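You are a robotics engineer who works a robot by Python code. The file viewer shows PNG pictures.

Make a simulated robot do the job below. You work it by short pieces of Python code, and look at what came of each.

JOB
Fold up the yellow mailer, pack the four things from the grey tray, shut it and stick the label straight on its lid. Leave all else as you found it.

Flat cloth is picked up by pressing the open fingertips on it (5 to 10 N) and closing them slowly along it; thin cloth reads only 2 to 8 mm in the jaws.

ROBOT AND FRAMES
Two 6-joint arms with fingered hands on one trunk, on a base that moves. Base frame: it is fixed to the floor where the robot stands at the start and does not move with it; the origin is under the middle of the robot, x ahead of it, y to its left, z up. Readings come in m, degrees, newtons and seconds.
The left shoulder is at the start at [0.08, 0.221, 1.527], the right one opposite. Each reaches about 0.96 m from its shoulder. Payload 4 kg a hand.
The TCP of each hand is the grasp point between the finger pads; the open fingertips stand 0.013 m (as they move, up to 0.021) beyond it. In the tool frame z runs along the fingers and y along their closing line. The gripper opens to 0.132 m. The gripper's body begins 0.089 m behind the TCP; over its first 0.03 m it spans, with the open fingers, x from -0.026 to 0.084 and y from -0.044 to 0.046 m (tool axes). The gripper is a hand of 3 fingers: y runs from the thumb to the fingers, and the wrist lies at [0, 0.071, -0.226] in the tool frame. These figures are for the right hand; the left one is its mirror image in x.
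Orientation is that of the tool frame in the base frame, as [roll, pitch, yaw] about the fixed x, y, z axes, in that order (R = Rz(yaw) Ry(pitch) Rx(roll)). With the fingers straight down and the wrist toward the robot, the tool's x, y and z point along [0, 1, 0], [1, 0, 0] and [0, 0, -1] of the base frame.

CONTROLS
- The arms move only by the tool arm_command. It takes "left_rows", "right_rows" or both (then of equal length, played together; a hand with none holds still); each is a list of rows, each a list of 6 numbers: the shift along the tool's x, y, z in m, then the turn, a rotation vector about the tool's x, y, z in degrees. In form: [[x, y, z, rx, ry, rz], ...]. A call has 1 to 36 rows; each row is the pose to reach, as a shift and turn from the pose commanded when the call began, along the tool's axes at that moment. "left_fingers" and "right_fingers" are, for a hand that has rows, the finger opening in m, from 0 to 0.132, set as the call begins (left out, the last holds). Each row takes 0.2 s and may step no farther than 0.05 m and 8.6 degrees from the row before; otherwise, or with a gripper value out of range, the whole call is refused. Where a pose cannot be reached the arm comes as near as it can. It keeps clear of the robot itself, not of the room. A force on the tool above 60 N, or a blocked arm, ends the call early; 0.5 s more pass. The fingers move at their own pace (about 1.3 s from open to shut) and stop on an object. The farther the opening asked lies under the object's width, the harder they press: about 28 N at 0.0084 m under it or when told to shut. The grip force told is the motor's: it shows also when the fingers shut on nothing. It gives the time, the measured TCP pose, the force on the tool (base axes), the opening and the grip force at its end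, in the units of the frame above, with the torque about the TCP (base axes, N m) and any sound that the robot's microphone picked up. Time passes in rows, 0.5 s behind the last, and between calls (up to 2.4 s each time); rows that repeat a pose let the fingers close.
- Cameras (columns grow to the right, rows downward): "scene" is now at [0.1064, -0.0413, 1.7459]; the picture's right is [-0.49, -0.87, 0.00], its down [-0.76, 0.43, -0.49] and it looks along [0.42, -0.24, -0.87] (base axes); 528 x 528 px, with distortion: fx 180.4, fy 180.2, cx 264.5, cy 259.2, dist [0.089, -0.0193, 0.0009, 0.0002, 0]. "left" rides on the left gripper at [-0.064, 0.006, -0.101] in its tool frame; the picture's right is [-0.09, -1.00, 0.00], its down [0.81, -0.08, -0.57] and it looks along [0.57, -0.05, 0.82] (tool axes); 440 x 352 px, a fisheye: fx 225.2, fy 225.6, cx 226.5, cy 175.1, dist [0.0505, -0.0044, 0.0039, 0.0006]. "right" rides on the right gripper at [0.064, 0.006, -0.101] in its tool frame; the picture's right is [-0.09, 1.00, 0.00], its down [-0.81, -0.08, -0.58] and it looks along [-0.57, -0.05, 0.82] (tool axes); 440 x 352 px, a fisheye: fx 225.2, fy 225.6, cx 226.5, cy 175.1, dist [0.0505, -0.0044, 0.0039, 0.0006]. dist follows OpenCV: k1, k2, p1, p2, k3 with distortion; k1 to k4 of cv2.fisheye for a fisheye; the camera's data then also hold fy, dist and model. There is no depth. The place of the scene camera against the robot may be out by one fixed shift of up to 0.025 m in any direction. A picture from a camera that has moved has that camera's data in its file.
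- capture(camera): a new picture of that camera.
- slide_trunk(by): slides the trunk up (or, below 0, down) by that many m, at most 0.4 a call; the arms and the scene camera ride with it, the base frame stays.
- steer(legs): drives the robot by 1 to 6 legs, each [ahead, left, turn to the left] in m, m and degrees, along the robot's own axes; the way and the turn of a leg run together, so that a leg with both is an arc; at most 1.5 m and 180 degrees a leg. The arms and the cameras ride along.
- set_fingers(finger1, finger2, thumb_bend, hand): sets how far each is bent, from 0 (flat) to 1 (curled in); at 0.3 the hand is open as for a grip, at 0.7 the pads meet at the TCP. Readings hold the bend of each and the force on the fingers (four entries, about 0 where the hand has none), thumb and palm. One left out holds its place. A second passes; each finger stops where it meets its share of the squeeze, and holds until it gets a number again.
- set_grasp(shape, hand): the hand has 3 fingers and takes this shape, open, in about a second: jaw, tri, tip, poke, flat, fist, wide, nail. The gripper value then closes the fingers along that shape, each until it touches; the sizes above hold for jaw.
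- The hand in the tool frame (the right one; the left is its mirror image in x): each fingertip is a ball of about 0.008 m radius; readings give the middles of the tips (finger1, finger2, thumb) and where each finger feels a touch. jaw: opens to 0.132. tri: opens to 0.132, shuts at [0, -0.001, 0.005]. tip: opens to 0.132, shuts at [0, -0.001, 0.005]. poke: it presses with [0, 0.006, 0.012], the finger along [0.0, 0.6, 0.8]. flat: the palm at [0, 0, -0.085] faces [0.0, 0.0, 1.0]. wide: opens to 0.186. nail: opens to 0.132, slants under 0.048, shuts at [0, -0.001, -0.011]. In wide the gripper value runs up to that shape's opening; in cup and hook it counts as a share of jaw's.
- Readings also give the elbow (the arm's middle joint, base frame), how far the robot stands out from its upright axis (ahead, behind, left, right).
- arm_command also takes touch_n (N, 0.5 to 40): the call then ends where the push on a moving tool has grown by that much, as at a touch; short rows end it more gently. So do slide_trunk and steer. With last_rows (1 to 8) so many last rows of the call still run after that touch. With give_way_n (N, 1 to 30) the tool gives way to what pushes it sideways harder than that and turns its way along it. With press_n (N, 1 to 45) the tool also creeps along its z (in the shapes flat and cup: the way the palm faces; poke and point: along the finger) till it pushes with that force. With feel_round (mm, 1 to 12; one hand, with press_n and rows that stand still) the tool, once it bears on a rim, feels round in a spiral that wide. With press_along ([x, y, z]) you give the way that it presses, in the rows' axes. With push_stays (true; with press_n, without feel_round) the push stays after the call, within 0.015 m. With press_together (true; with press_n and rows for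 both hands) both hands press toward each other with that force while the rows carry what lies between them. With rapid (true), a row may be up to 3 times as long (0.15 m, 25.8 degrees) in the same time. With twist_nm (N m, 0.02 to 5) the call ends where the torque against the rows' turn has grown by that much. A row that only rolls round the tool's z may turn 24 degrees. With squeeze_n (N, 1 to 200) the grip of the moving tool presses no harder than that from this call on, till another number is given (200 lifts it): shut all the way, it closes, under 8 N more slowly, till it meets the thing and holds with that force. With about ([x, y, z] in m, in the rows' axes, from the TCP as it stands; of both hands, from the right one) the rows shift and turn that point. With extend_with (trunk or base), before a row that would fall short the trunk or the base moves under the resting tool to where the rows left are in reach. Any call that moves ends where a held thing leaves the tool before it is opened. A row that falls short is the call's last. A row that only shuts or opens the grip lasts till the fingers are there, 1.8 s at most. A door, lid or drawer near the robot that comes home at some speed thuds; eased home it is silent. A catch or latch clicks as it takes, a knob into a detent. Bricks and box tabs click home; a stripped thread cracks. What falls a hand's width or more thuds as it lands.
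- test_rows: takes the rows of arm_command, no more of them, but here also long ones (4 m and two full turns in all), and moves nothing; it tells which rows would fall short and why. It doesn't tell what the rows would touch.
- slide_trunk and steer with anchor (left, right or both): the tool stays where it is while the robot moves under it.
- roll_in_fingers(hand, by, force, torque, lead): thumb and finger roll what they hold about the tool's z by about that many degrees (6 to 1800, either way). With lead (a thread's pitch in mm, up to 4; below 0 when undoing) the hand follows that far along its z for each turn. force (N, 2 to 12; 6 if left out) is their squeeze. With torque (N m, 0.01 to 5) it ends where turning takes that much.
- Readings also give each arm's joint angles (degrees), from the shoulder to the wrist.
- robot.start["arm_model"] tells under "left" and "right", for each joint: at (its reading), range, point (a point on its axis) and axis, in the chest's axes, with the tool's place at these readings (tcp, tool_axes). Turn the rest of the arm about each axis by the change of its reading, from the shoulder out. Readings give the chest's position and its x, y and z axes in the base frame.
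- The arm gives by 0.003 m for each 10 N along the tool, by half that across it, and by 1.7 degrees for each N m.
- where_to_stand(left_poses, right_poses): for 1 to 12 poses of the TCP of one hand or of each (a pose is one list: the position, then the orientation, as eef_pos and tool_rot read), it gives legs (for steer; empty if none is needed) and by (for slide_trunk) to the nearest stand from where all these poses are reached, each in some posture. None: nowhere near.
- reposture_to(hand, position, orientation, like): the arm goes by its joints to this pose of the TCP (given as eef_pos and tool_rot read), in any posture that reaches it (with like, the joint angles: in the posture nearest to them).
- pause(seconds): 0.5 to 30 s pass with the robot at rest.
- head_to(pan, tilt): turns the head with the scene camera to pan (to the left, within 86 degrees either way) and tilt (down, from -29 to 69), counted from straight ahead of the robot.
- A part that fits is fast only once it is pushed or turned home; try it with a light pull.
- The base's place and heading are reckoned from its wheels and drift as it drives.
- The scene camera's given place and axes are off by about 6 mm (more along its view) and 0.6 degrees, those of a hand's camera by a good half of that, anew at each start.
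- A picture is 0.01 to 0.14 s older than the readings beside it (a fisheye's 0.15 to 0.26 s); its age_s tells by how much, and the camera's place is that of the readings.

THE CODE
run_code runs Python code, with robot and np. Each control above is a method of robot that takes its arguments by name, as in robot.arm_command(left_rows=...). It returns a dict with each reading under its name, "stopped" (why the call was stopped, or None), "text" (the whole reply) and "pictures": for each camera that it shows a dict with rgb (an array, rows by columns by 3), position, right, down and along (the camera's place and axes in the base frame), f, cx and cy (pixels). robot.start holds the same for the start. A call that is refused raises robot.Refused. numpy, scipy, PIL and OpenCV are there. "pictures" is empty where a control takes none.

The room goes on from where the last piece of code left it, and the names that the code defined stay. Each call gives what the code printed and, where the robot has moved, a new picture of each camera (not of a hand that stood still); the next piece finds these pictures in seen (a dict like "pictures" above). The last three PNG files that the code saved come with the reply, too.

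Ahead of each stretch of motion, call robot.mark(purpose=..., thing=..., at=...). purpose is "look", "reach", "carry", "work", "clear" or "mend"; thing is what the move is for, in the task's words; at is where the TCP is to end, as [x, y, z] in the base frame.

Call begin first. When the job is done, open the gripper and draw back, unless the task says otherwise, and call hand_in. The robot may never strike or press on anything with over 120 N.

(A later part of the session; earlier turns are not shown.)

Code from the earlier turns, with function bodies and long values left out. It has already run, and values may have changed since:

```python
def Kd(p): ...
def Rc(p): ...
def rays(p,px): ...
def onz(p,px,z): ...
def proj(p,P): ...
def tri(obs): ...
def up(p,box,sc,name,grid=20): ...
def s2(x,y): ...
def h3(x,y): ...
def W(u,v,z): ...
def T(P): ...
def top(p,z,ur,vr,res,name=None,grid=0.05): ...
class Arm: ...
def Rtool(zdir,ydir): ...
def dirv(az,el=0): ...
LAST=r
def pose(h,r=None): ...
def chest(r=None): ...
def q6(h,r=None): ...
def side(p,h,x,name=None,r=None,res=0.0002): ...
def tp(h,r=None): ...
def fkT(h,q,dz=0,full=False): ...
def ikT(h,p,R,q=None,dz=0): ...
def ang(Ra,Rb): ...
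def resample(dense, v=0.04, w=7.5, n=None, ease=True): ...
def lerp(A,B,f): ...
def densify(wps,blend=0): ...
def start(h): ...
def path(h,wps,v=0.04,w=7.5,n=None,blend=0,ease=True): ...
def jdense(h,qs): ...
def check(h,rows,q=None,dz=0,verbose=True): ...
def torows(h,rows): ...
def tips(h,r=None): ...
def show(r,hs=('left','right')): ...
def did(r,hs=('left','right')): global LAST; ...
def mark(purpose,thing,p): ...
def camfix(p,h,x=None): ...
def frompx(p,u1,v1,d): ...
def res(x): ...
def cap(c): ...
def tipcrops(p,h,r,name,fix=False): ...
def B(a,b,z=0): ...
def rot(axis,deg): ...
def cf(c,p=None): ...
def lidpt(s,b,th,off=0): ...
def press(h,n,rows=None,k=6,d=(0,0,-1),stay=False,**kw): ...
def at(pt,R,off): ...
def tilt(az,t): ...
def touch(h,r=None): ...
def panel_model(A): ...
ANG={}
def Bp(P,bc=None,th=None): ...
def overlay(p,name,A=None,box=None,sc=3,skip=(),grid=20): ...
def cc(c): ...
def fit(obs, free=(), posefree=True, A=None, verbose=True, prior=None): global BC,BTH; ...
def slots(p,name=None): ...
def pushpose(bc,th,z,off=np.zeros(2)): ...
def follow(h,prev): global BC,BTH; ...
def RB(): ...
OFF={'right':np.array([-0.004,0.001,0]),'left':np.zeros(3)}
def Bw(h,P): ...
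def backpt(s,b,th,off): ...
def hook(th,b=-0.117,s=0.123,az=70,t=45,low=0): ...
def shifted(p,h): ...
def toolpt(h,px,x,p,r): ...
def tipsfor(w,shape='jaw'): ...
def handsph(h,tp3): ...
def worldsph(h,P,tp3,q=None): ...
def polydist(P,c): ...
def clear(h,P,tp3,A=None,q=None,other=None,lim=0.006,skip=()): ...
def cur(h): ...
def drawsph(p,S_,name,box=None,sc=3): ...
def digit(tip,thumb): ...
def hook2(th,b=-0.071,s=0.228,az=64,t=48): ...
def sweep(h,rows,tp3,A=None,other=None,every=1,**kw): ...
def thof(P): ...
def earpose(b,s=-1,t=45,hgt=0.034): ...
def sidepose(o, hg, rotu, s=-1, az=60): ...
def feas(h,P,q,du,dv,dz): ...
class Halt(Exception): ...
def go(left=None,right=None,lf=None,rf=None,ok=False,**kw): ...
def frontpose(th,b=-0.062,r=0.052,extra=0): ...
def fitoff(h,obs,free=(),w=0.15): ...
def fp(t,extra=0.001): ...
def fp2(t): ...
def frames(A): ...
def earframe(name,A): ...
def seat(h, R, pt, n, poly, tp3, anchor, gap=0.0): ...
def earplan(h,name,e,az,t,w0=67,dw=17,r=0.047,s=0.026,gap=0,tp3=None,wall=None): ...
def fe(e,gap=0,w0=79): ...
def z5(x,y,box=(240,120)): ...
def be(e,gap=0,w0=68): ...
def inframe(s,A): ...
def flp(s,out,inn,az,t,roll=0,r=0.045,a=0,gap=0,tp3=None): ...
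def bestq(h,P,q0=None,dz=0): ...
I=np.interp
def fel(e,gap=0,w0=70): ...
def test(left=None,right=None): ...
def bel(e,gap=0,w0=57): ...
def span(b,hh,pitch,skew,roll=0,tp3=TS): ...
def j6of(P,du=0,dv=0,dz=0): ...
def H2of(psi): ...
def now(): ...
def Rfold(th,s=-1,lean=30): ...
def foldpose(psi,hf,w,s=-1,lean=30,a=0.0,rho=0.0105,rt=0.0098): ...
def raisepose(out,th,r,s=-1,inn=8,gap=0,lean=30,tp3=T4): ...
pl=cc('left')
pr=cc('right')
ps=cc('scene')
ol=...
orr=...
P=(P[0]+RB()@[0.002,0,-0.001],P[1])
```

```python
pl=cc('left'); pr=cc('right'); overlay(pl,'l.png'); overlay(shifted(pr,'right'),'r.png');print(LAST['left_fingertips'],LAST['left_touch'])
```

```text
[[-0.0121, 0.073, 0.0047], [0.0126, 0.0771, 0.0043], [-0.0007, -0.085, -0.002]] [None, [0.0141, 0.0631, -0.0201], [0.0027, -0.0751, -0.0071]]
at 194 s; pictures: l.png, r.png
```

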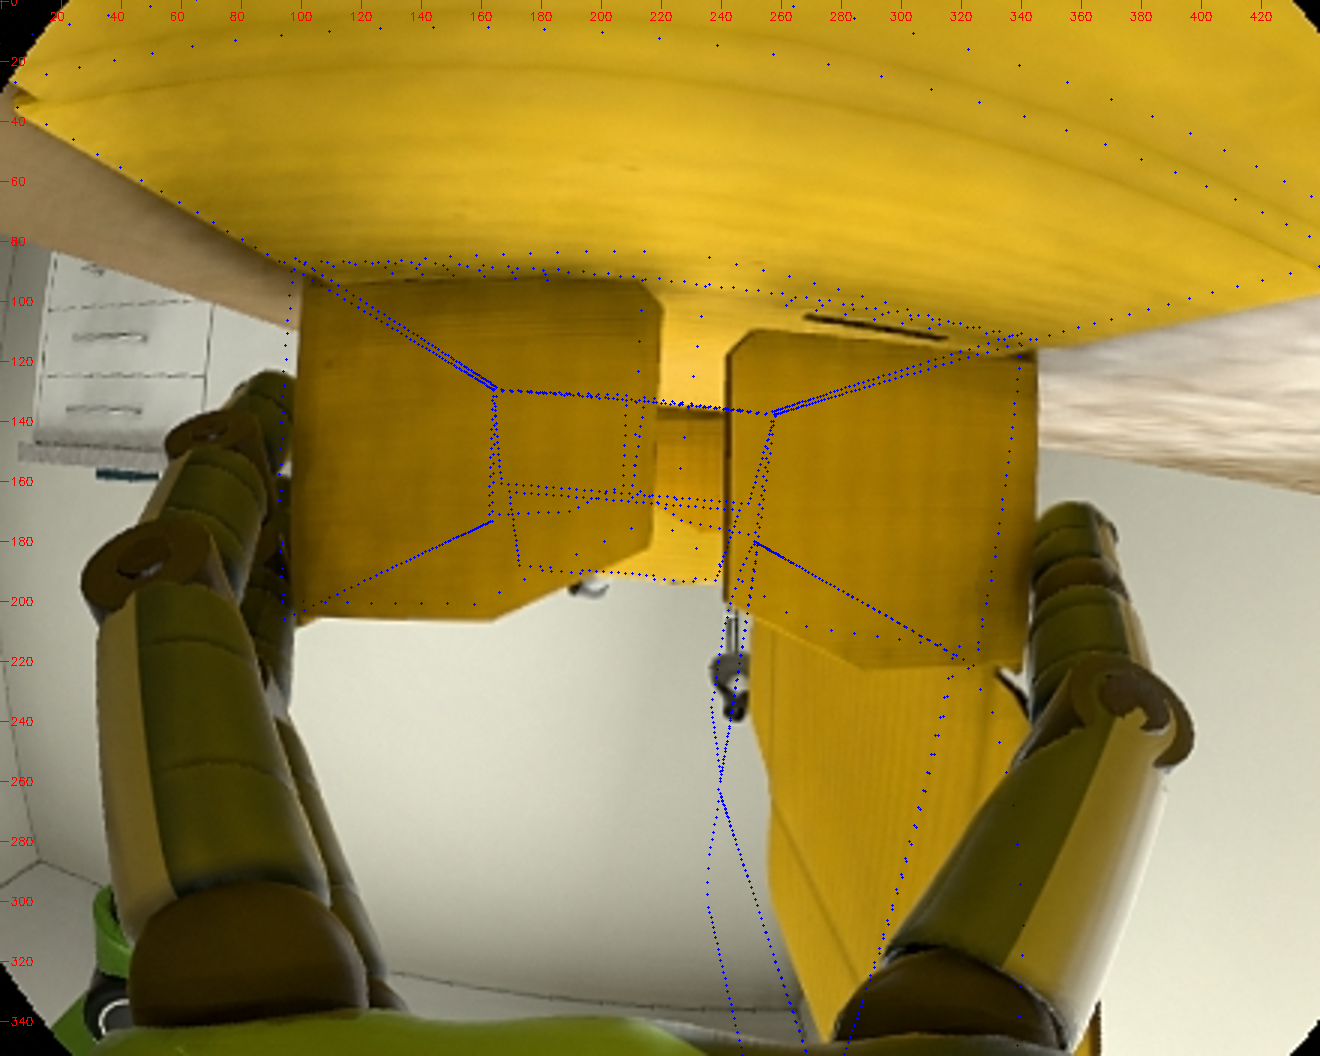

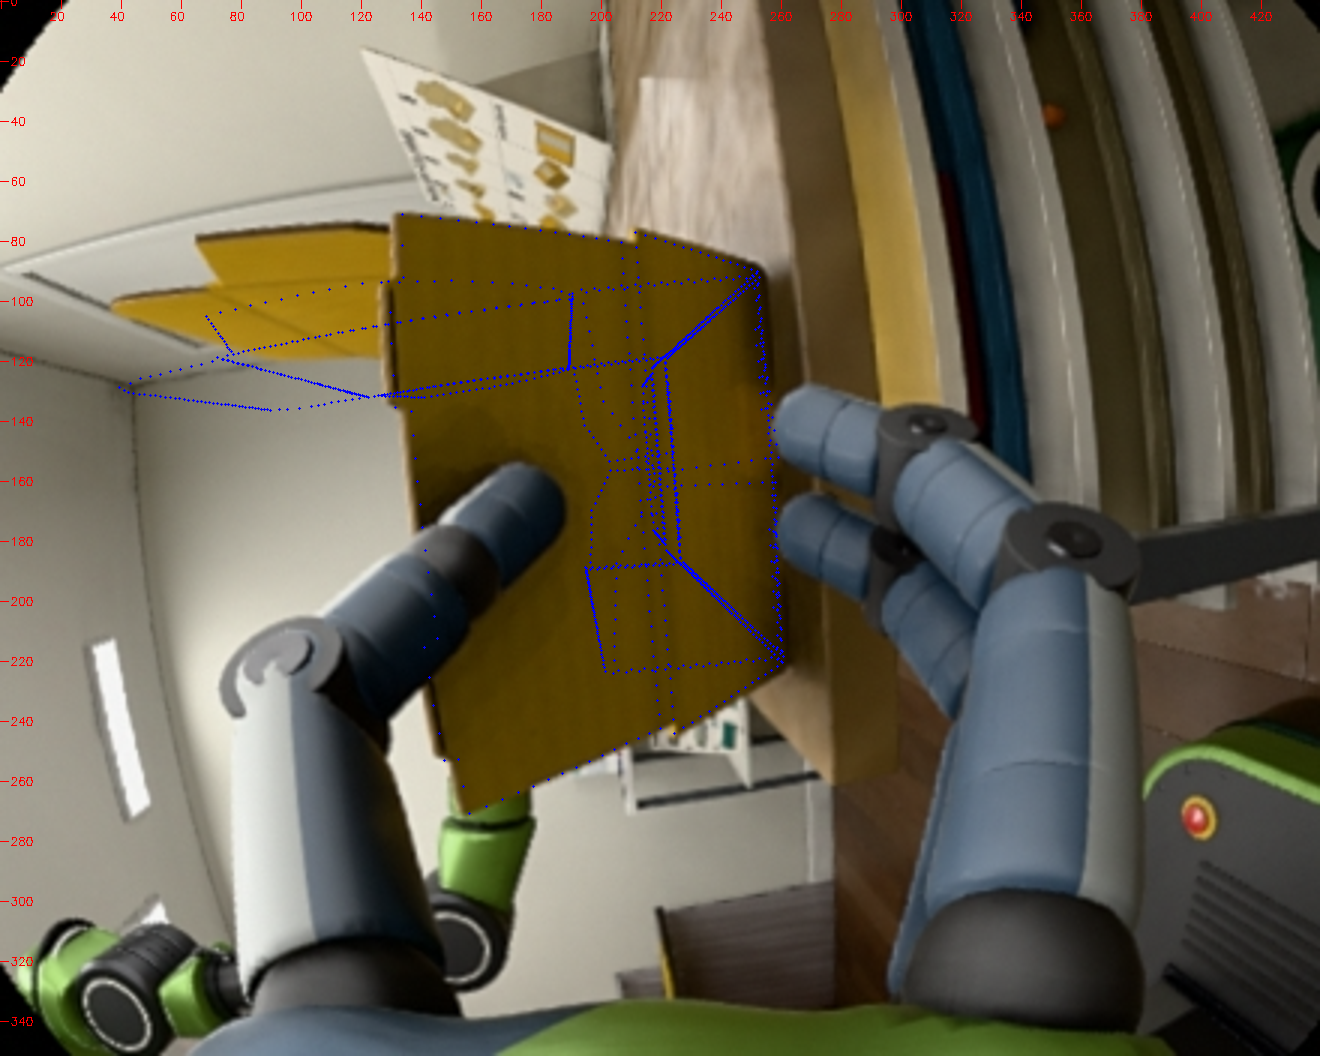

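```python
ANG.update(back=85,front=91.5,outR=47.5,inR=4)
RS=[raisepose(o,I(o,[47,90],[78,85]),I(o,[47,90],[0.045,0.038]),inn=i) for o,i in ((47,4),(55,4),(65,5),(75,6),(83,8))]
F10=foldpose(10,0.048,0.04); print(F10[0][0],F10[1:],RS[-1][0][0])
rr=path('right',[l[0] for l in RS]+[F10[0]],v=0.012,w=5,blend=2); print(len(rr))
mark('work','right side wall of the mailer',F10[0][0]); go(right=rr); show(LAST,('left',))
```

```text
[ 0.6079 -0.1907  0.8779] (np.float64(0.032692902761660814), np.float64(76.9493069623174)) [ 0.6077 -0.1998  0.8816]
10
t 196.6 stopped: None
  > right joints allow a turn about the tool's z of: [90.0, -250.0]
  right p [ 0.6081 -0.1915  0.8788] z [ 0.56  0.8  -0.2 ] y [-0.02 -0.23 -0.97] F [-1.3 -6.1  0. ] w 0.0412 ff [0.0, 4.6, 0.1, 0.0, 0.9, 0.0] q [ 14.   2.  66. 122. -88.  57.]
     tips [[0.6206, -0.2009, 0.8519], [0.6008, -0.1873, 0.8486], [0.6111, -0.1818, 0.9054]]
t 196.6 stopped: None
  > right joints allow a turn about the tool's z of: [90.0, -250.0]
  left p [0.6267 0.0226 0.8404] z [-0.03 -0.86 -0.5 ] y [-1.    0.03  0.  ] F [ 1.7  5.5 -0.6] w 0.1438 ff [0.0, 2.1, 0.1, 0.1, 4.1, 0.0] q [ 12.   6.  79.  66. -58. 168.]
     tips [[0.5537, 0.0267, 0.8279], [0.5494, 0.0147, 0.8495], [0.7124, 0.0224, 0.8418]]
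at 197 s; pictures: scene, right
```

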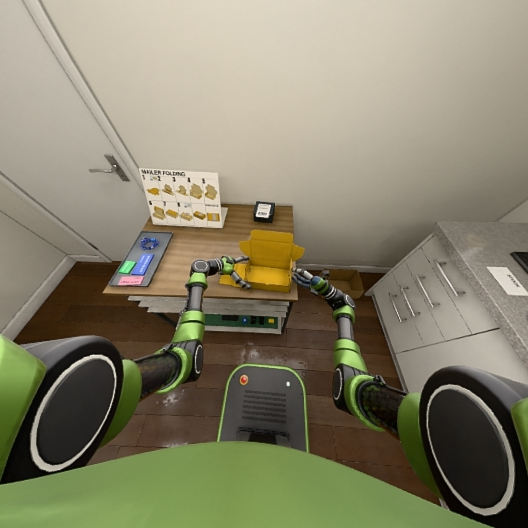

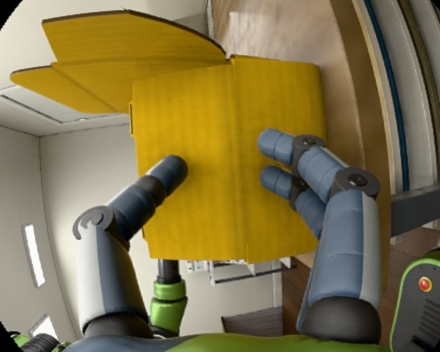

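```python
ANG.update(outR=90,inR=10)
pl=cc('left'); pr=cc('right'); ps=cc('scene'); overlay(pl,'l.png'); overlay(shifted(pr,'right'),'r.png'); up(ps,(200,210,350,310),8,'s.png');print(LAST['left_fingertips'],LAST['left_touch'],touch('right'))
```

```text
[[-0.0121, 0.073, 0.0047], [0.0126, 0.0771, 0.0043], [0.0004, -0.0857, -0.0029]] [None, [0.0131, 0.0621, -0.0251], [0.0018, -0.076, -0.0101]] [None, ([0.6026, -0.1784, 0.846], [-0.0156, 0.029, 0.0139]), ([0.6122, -0.1703, 0.9046], [-0.0054, -0.03, 0.0142])]
at 197 s; pictures: l.png, r.png, s.png
```

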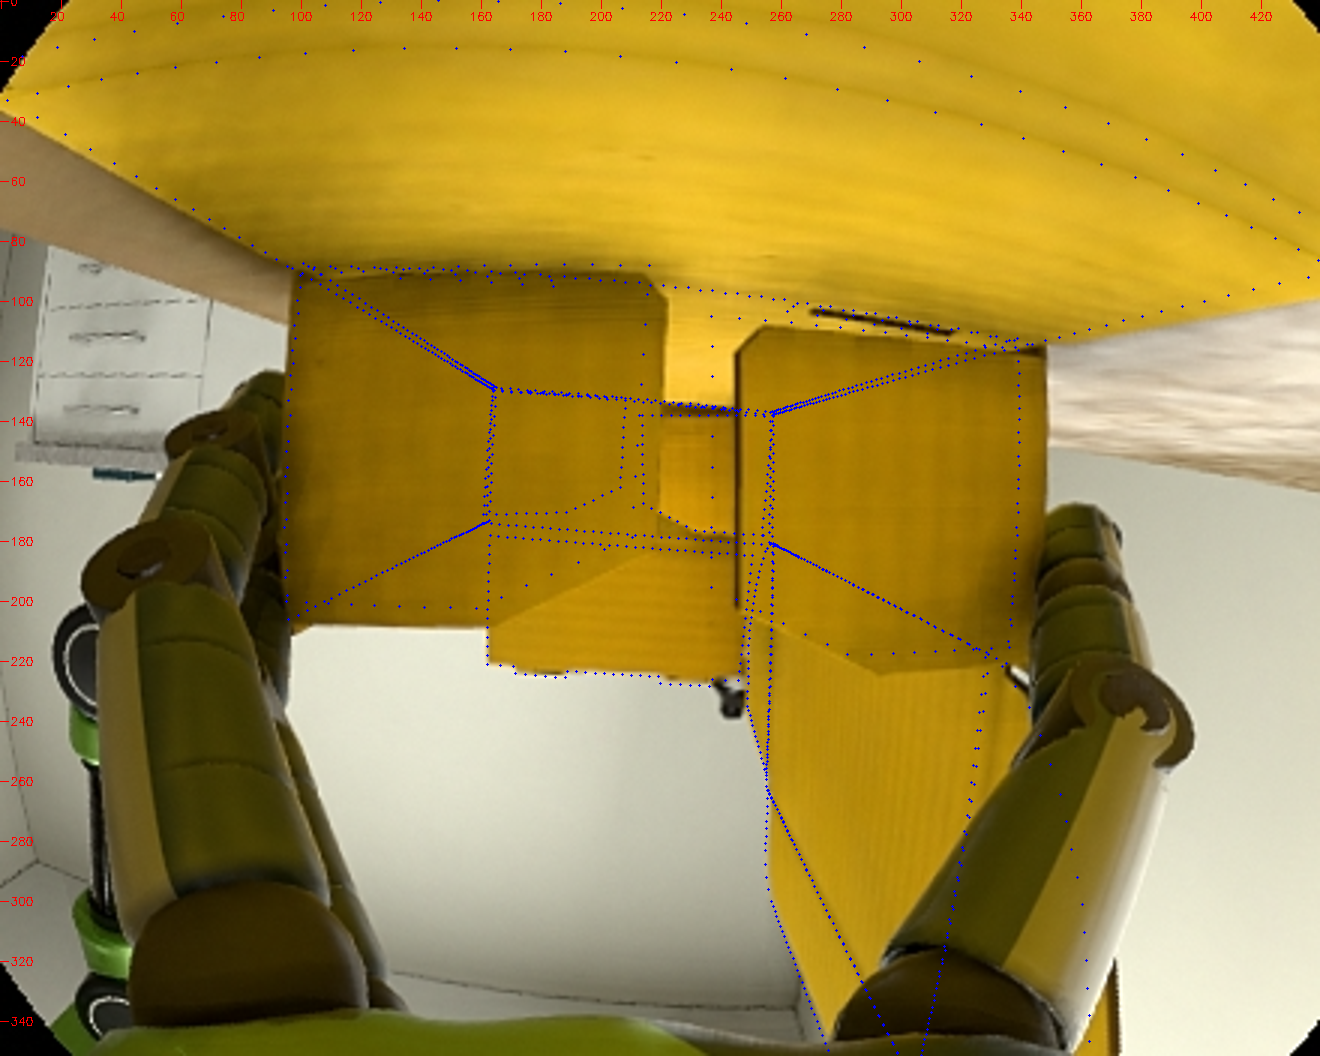

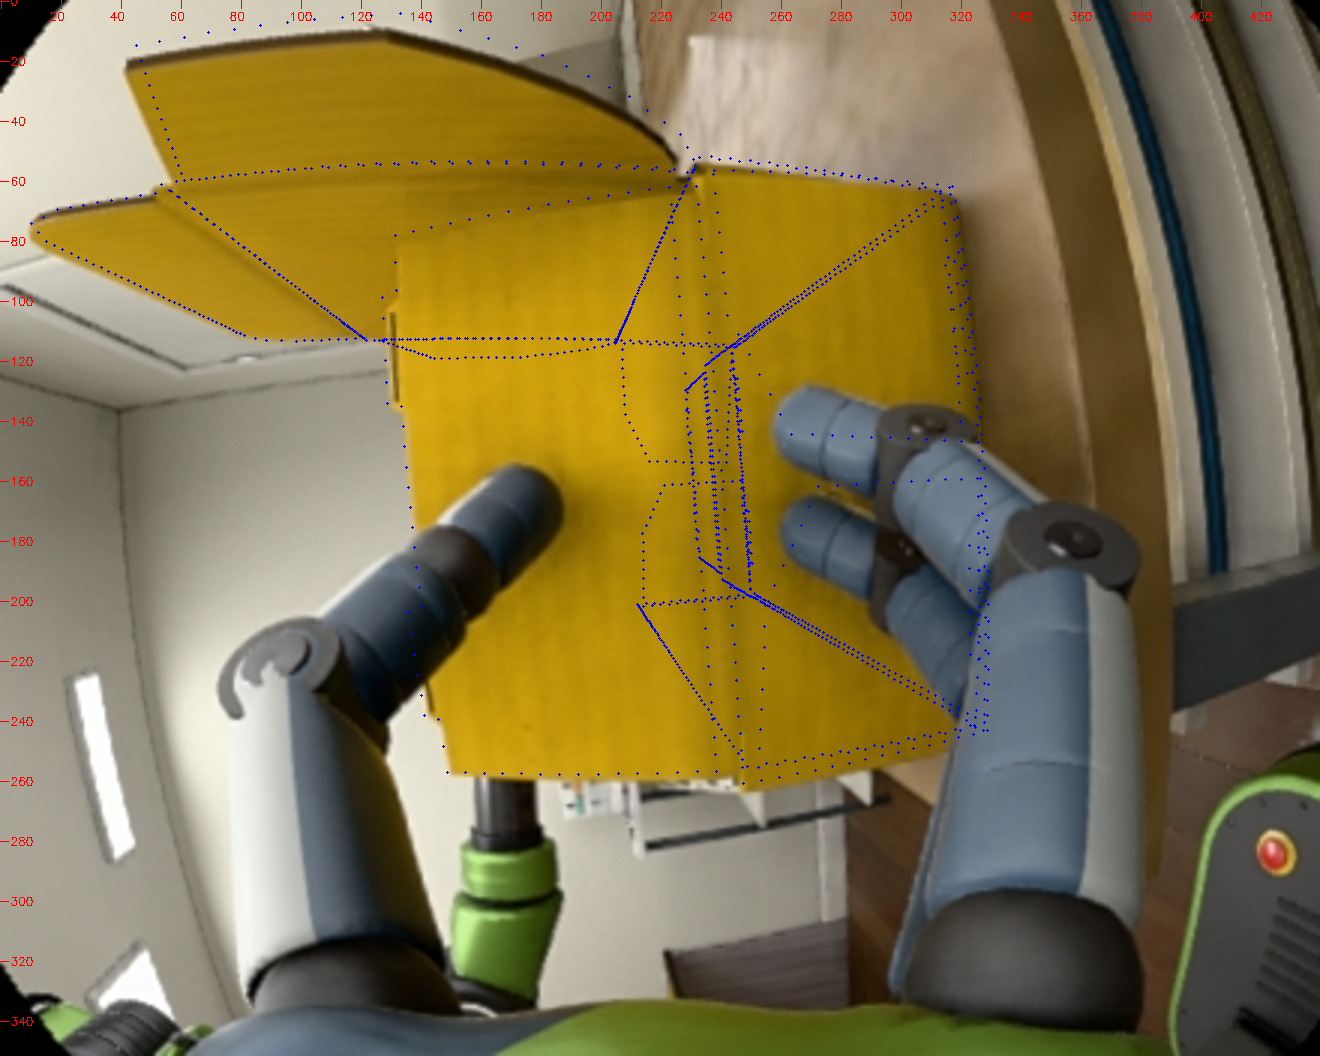

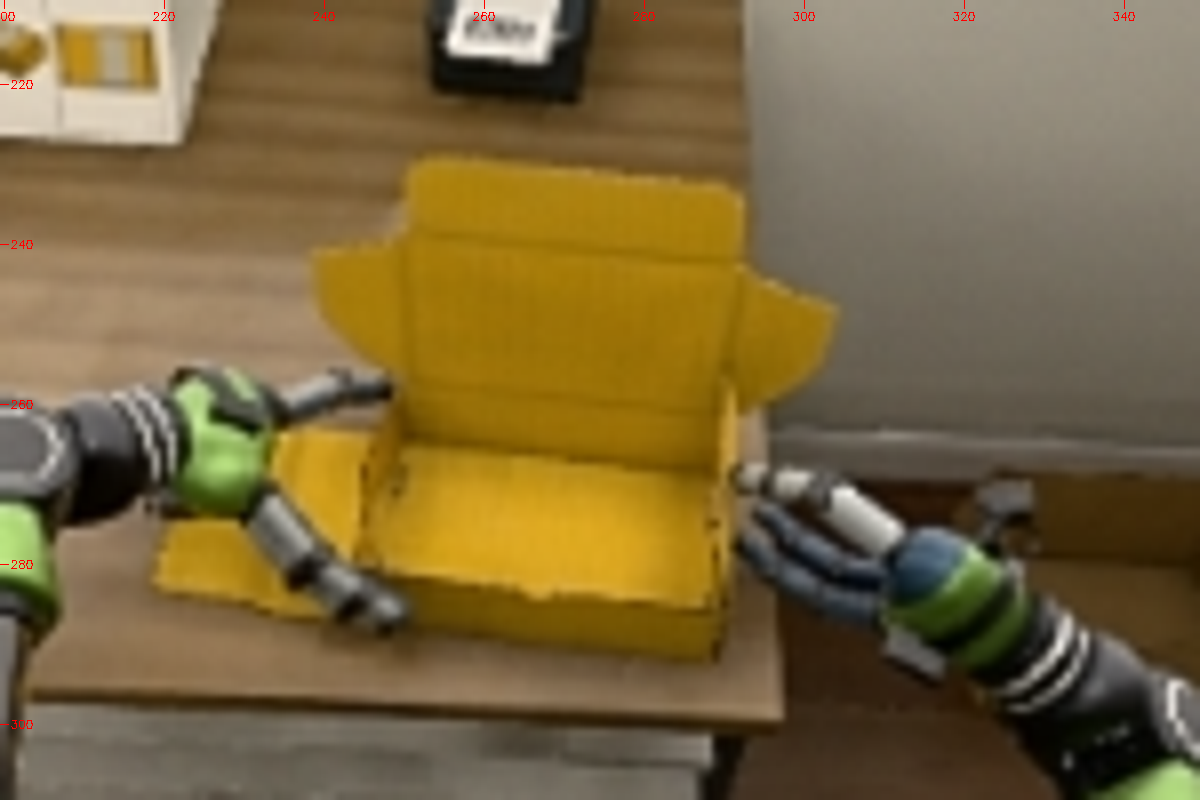

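```python
FP=[foldpose(psi,hf,0.04,rho=rho)[0] for psi,hf,rho in ((25,.05,.011),(40,.05,.011),(55,.05,.011),(70,.05,.0108),(85,.049,.0105),(100,.047,.0102))]
rr=path('right',FP,v=0.008,w=4.5,blend=1); print(len(rr)); test(right=rr)
mark('work','right inner wall of the mailer',FP[-1][0]); go(right=rr); show(LAST,('left',))
```

```text
13
every row is in reach
right fingertips at the last pose, as now bent (base frame): [[0.52, -0.39, 0.854], [0.503, -0.378, 0.843], [0.532, -0.337, 0.874]]
t 199.9 stopped: None
  > right joints allow a turn about the tool's z of: [60.0, -270.0]
  right p [ 0.6098 -0.1658  0.8647] z [ 0.53  0.33 -0.78] y [-0.07 -0.9  -0.43] F [ 0.1 -1.1  3.2] w 0.0394 ff [0.0, 0.0, 0.0, 0.0, 2.9, 0.0] q [  0.  -5. 101.  67. -68.  77.]
     tips [[0.6208, -0.193, 0.8544], [0.6002, -0.1866, 0.8428], [0.6141, -0.1391, 0.8736]]
t 199.9 stopped: None
  > right joints allow a turn about the tool's z of: [60.0, -270.0]
  left p [0.6253 0.0216 0.8396] z [-0.03 -0.86 -0.5 ] y [-1.    0.04  0.01] F [ 0.2  0.9 -0.1] w 0.1397 ff [0.0, 0.8, 0.0, 0.1, 1.4, 0.0] q [ 11.   6.  79.  66. -58. 168.]
     tips [[0.5564, 0.0248, 0.8267], [0.5492, 0.0151, 0.8492], [0.7108, 0.0207, 0.8399]]
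at 200 s; pictures: scene, right, left
```

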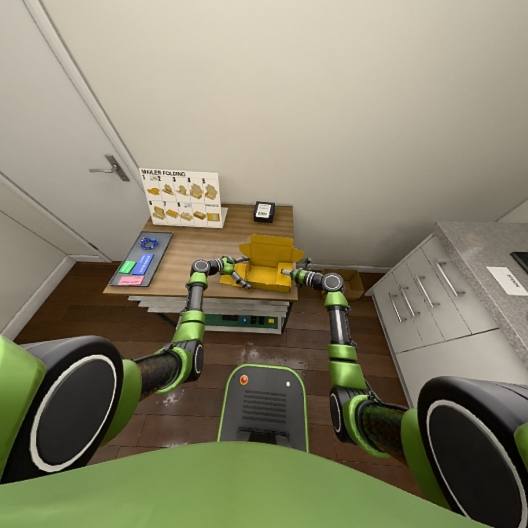

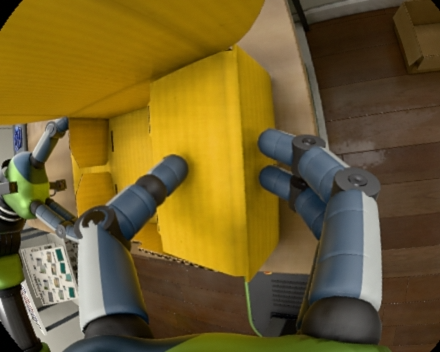

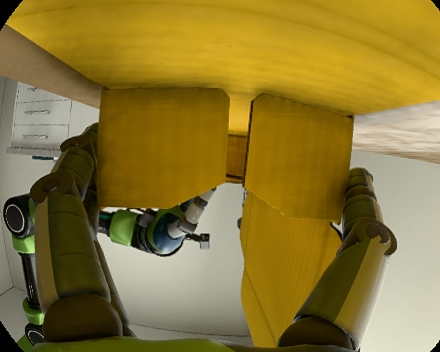

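```python
ANG.update(outR=90,inR=100)
pl=cc('left'); pr=cc('right'); ps=cc('scene'); overlay(pl,'l.png'); overlay(shifted(pr,'right'),'r.png'); up(ps,(200,210,350,310),8,'s.png');print(LAST['left_touch'],touch('right'))
```

```text
[None, [0.012, 0.0599, -0.027], [0.0029, -0.0739, -0.0109]] [None, None, ([0.6153, -0.131, 0.8651], [-0.005, -0.0319, 0.0142])]
at 200 s; pictures: l.png, r.png, s.png
```

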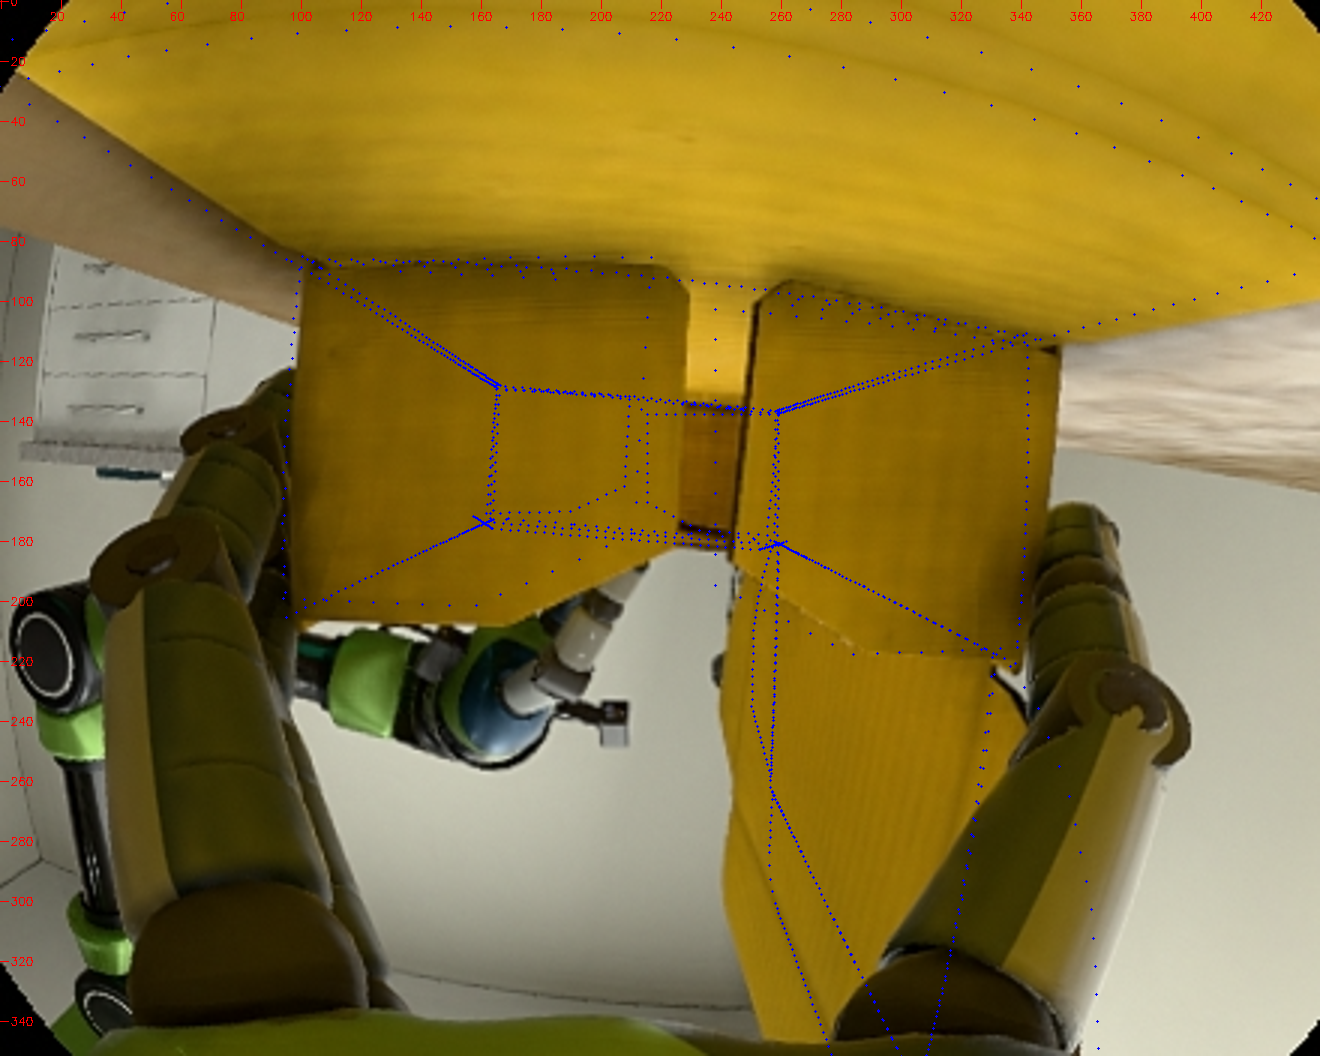

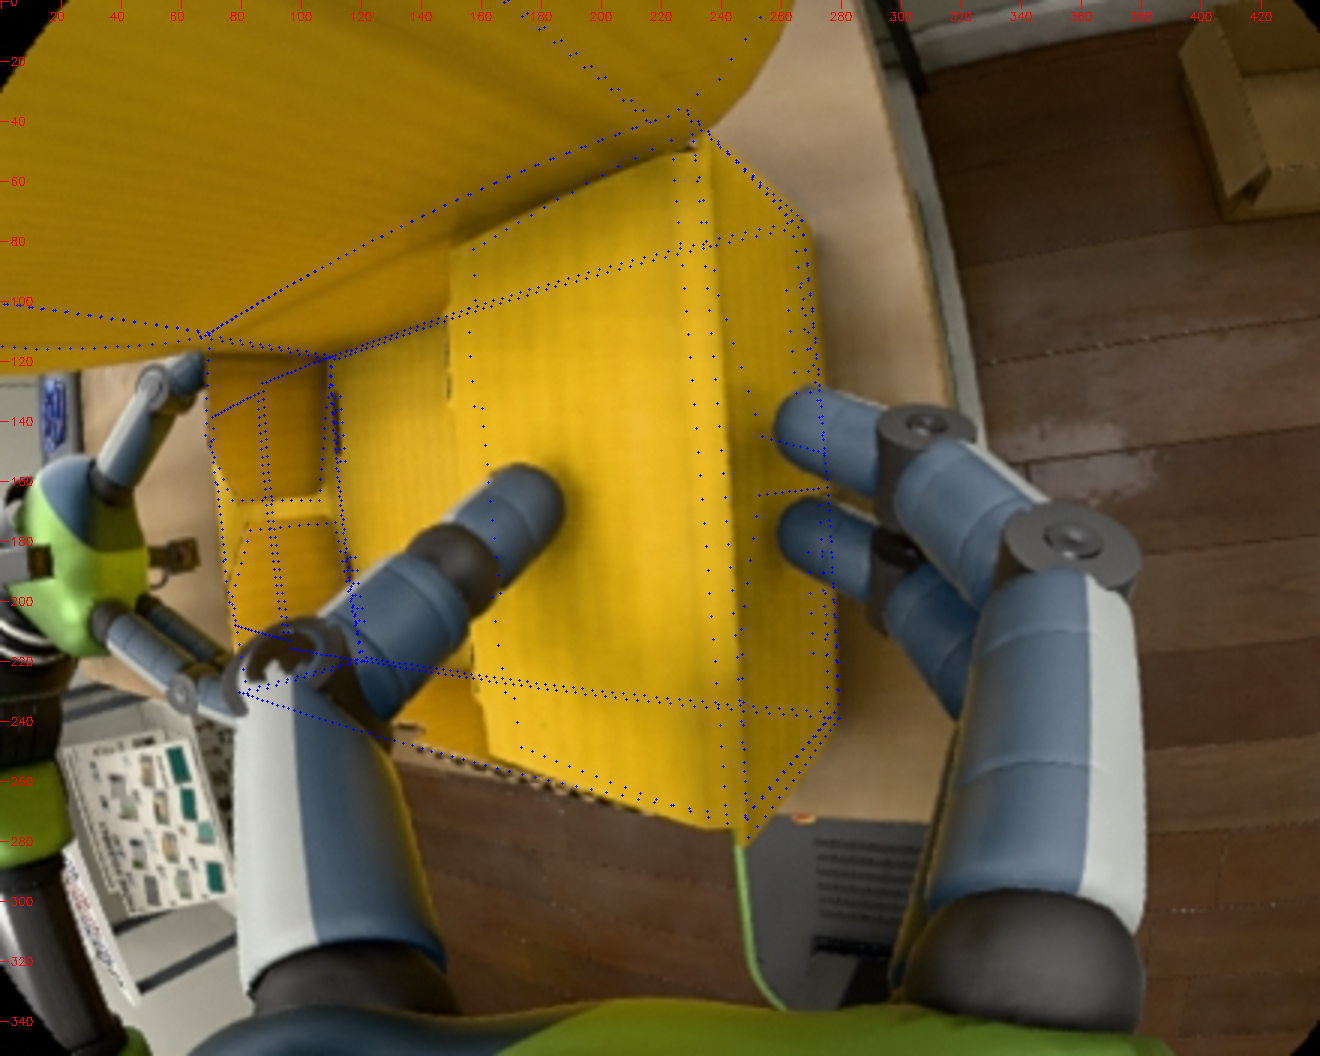

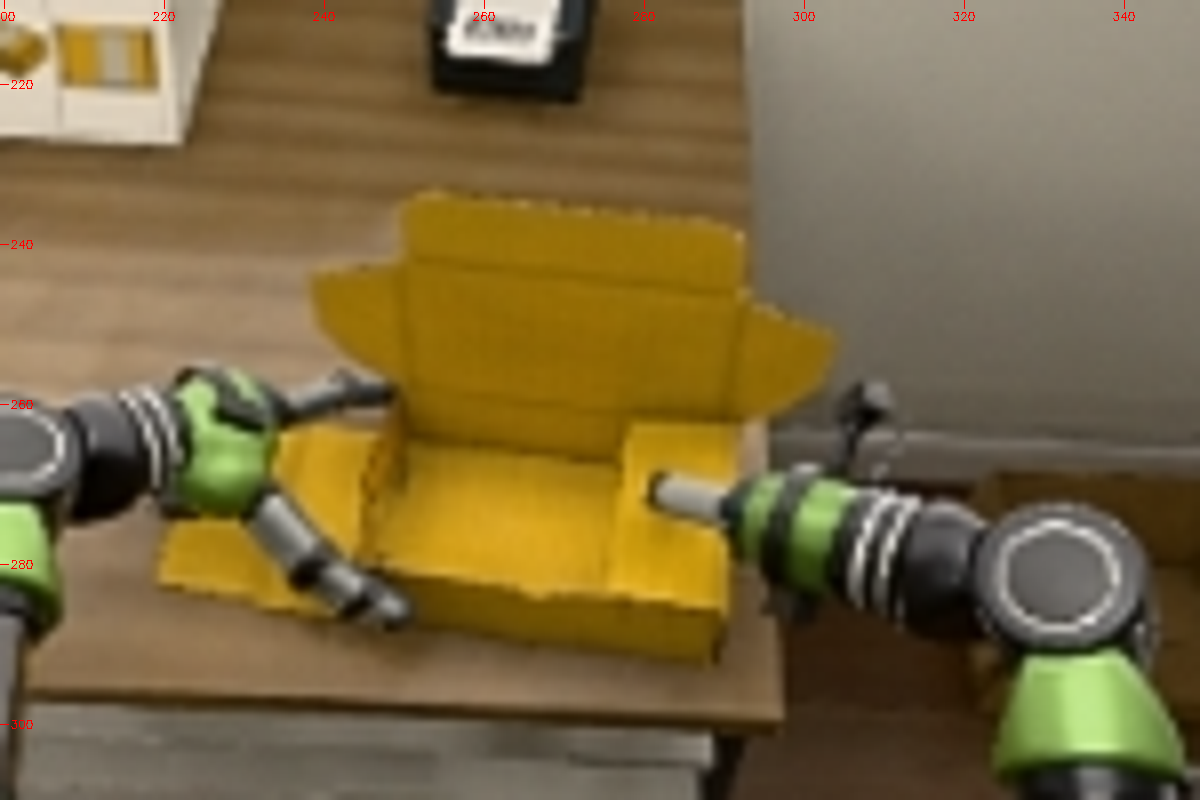

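```python
up(pr,(120,215,270,295),8,'r2.png',10); up(pr,(130,25,280,105),8,'r3.png',10)
orr=[(pr,'inR',1,h3(451,247)),(pr,'inR',10,h3(490,752)),(pr,'outR',1,h3(709,137)),(pr,'outR',2,h3(745,843)),(pr,'outR',0,h3(808,228)),(pr,'outR',3,h3(836,715))]
fitoff('right',orr,('outR','inR'),w=0.3)
```

```text
right OFF [-0.0009  0.0042 -0.0023] {'back': 85, 'lid': 0, 'wingR': 0, 'flap': 0, 'front': 91.5, 'fearR': 90, 'bearR': 86, 'outR': 89.9, 'inR': 91.6, 'fearL': 80, 'bearL': 80} res [-1.1  0.4  2.9  3.4 -4.5 -2.3  2.4 -1.6 -1.2 -0.7  1.5  1.7]
at 200 s; pictures: r2.png, r3.png
```

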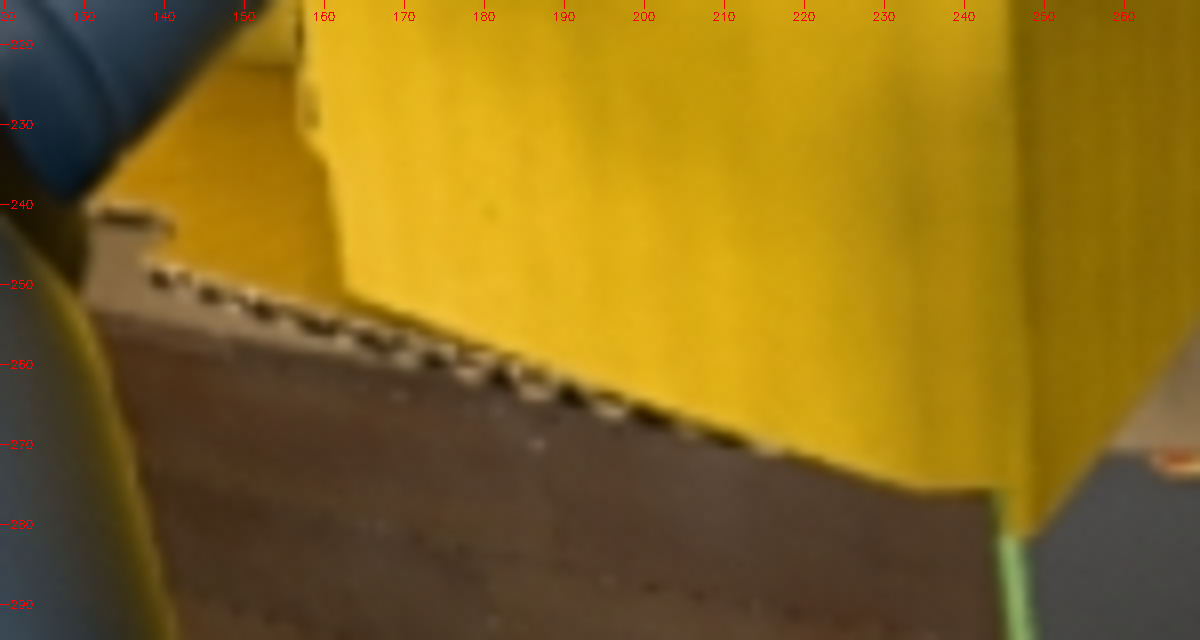

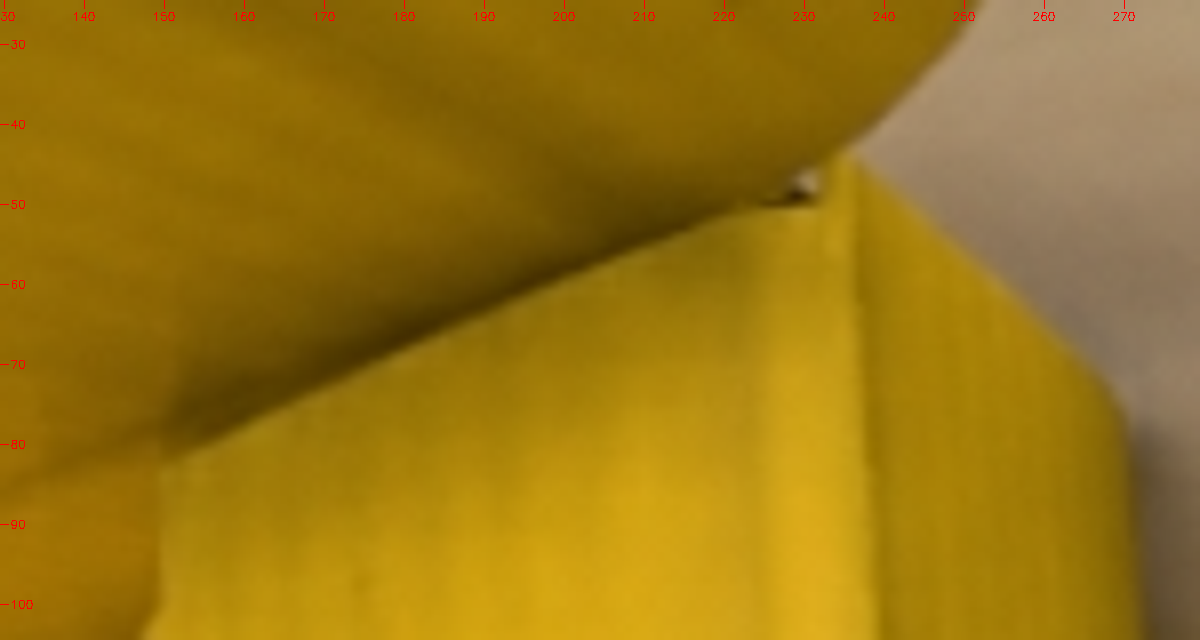

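```python
OFF['right']=np.array([-0.0005,0.0048,-0.001])
FP=[foldpose(psi,hf,0.04,rho=rho) for psi,hf,rho in ((110,.046,.010),(120,.043,.0098),(130,.039,.0095),(138,.035,.0095))]
print([(round(f[1],3),round(f[2])) for f in FP]); FP=[f[0] for f in FP]
rr=path('right',FP,v=0.008,w=4.5,blend=1); print(len(rr))
mark('work','right inner wall of the mailer',FP[-1][0]); go(right=rr,touch_n=10,ok=True); show(LAST,('left',))
```

```text
[(np.float64(0.036), 18), (np.float64(0.04), 12), (np.float64(0.046), 5), (np.float64(0.052), -1)]
7
t 202.0 stopped: None
  > right joints allow a turn about the tool's z of: [60.0, -100.0]
  right p [ 0.61   -0.1572  0.8424] z [ 0.5  -0.05 -0.86] y [-0.08 -1.    0.02] F [ 0.5 -3.8  4. ] w 0.0404 ff [1.7, 2.7, 0.1, 0.1, 2.2, 0.0] q [-14.  -3. 104.  33. -65.  91.]
     tips [[0.6216, -0.1886, 0.8438], [0.6002, -0.1856, 0.8321], [0.6144, -0.1293, 0.8384]]
t 202.0 stopped: None
  > right joints allow a turn about the tool's z of: [60.0, -100.0]
  left p [0.6254 0.0221 0.8399] z [-0.03 -0.86 -0.5 ] y [-1.    0.03  0.  ] F [-0.2  3.   0.7] w 0.1413 ff [0.0, 2.4, 0.1, 0.0, 3.4, 0.0] q [ 12.   6.  79.  66. -58. 168.]
     tips [[0.5466, 0.029, 0.8285], [0.5454, 0.0171, 0.8496], [0.7052, 0.0183, 0.8384]]
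at 202 s; pictures: scene, right
```

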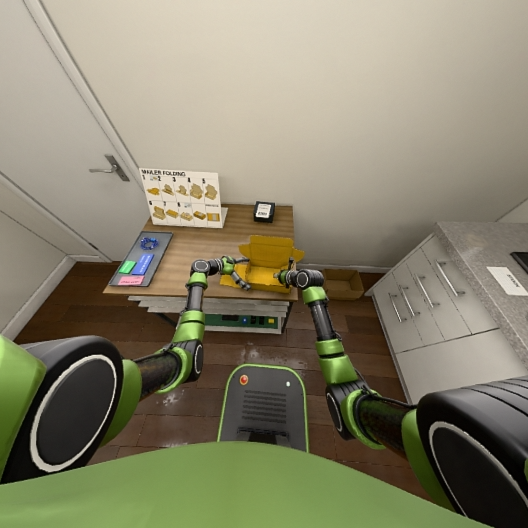

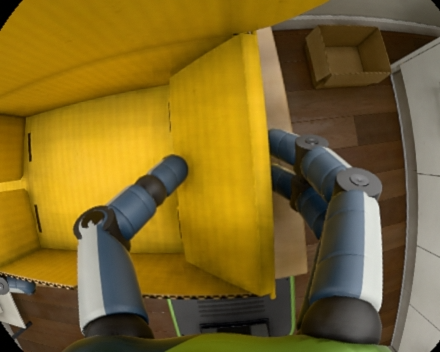

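```python
ANG.update(outR=90,inR=138,back=91)
pl=cc('left'); pr=cc('right'); ps=cc('scene'); overlay(pl,'l.png'); overlay(shifted(pr,'right'),'r.png'); up(ps,(200,210,350,310),8,'s.png');print(LAST['left_touch'],touch('right'),LAST['right_bend'])
```

```text
[None, [0.0131, 0.0649, -0.0236], [0.0014, -0.0677, -0.0099]] [([0.6222, -0.1811, 0.8437], [0.0126, 0.0229, 0.0063]), ([0.6009, -0.1796, 0.833], [-0.0112, 0.0229, 0.0047]), ([0.6129, -0.1341, 0.8332], [-0.0035, -0.0234, 0.0082])] [0.57, 0.57, 0.58]
at 202 s; pictures: l.png, r.png, s.png
```

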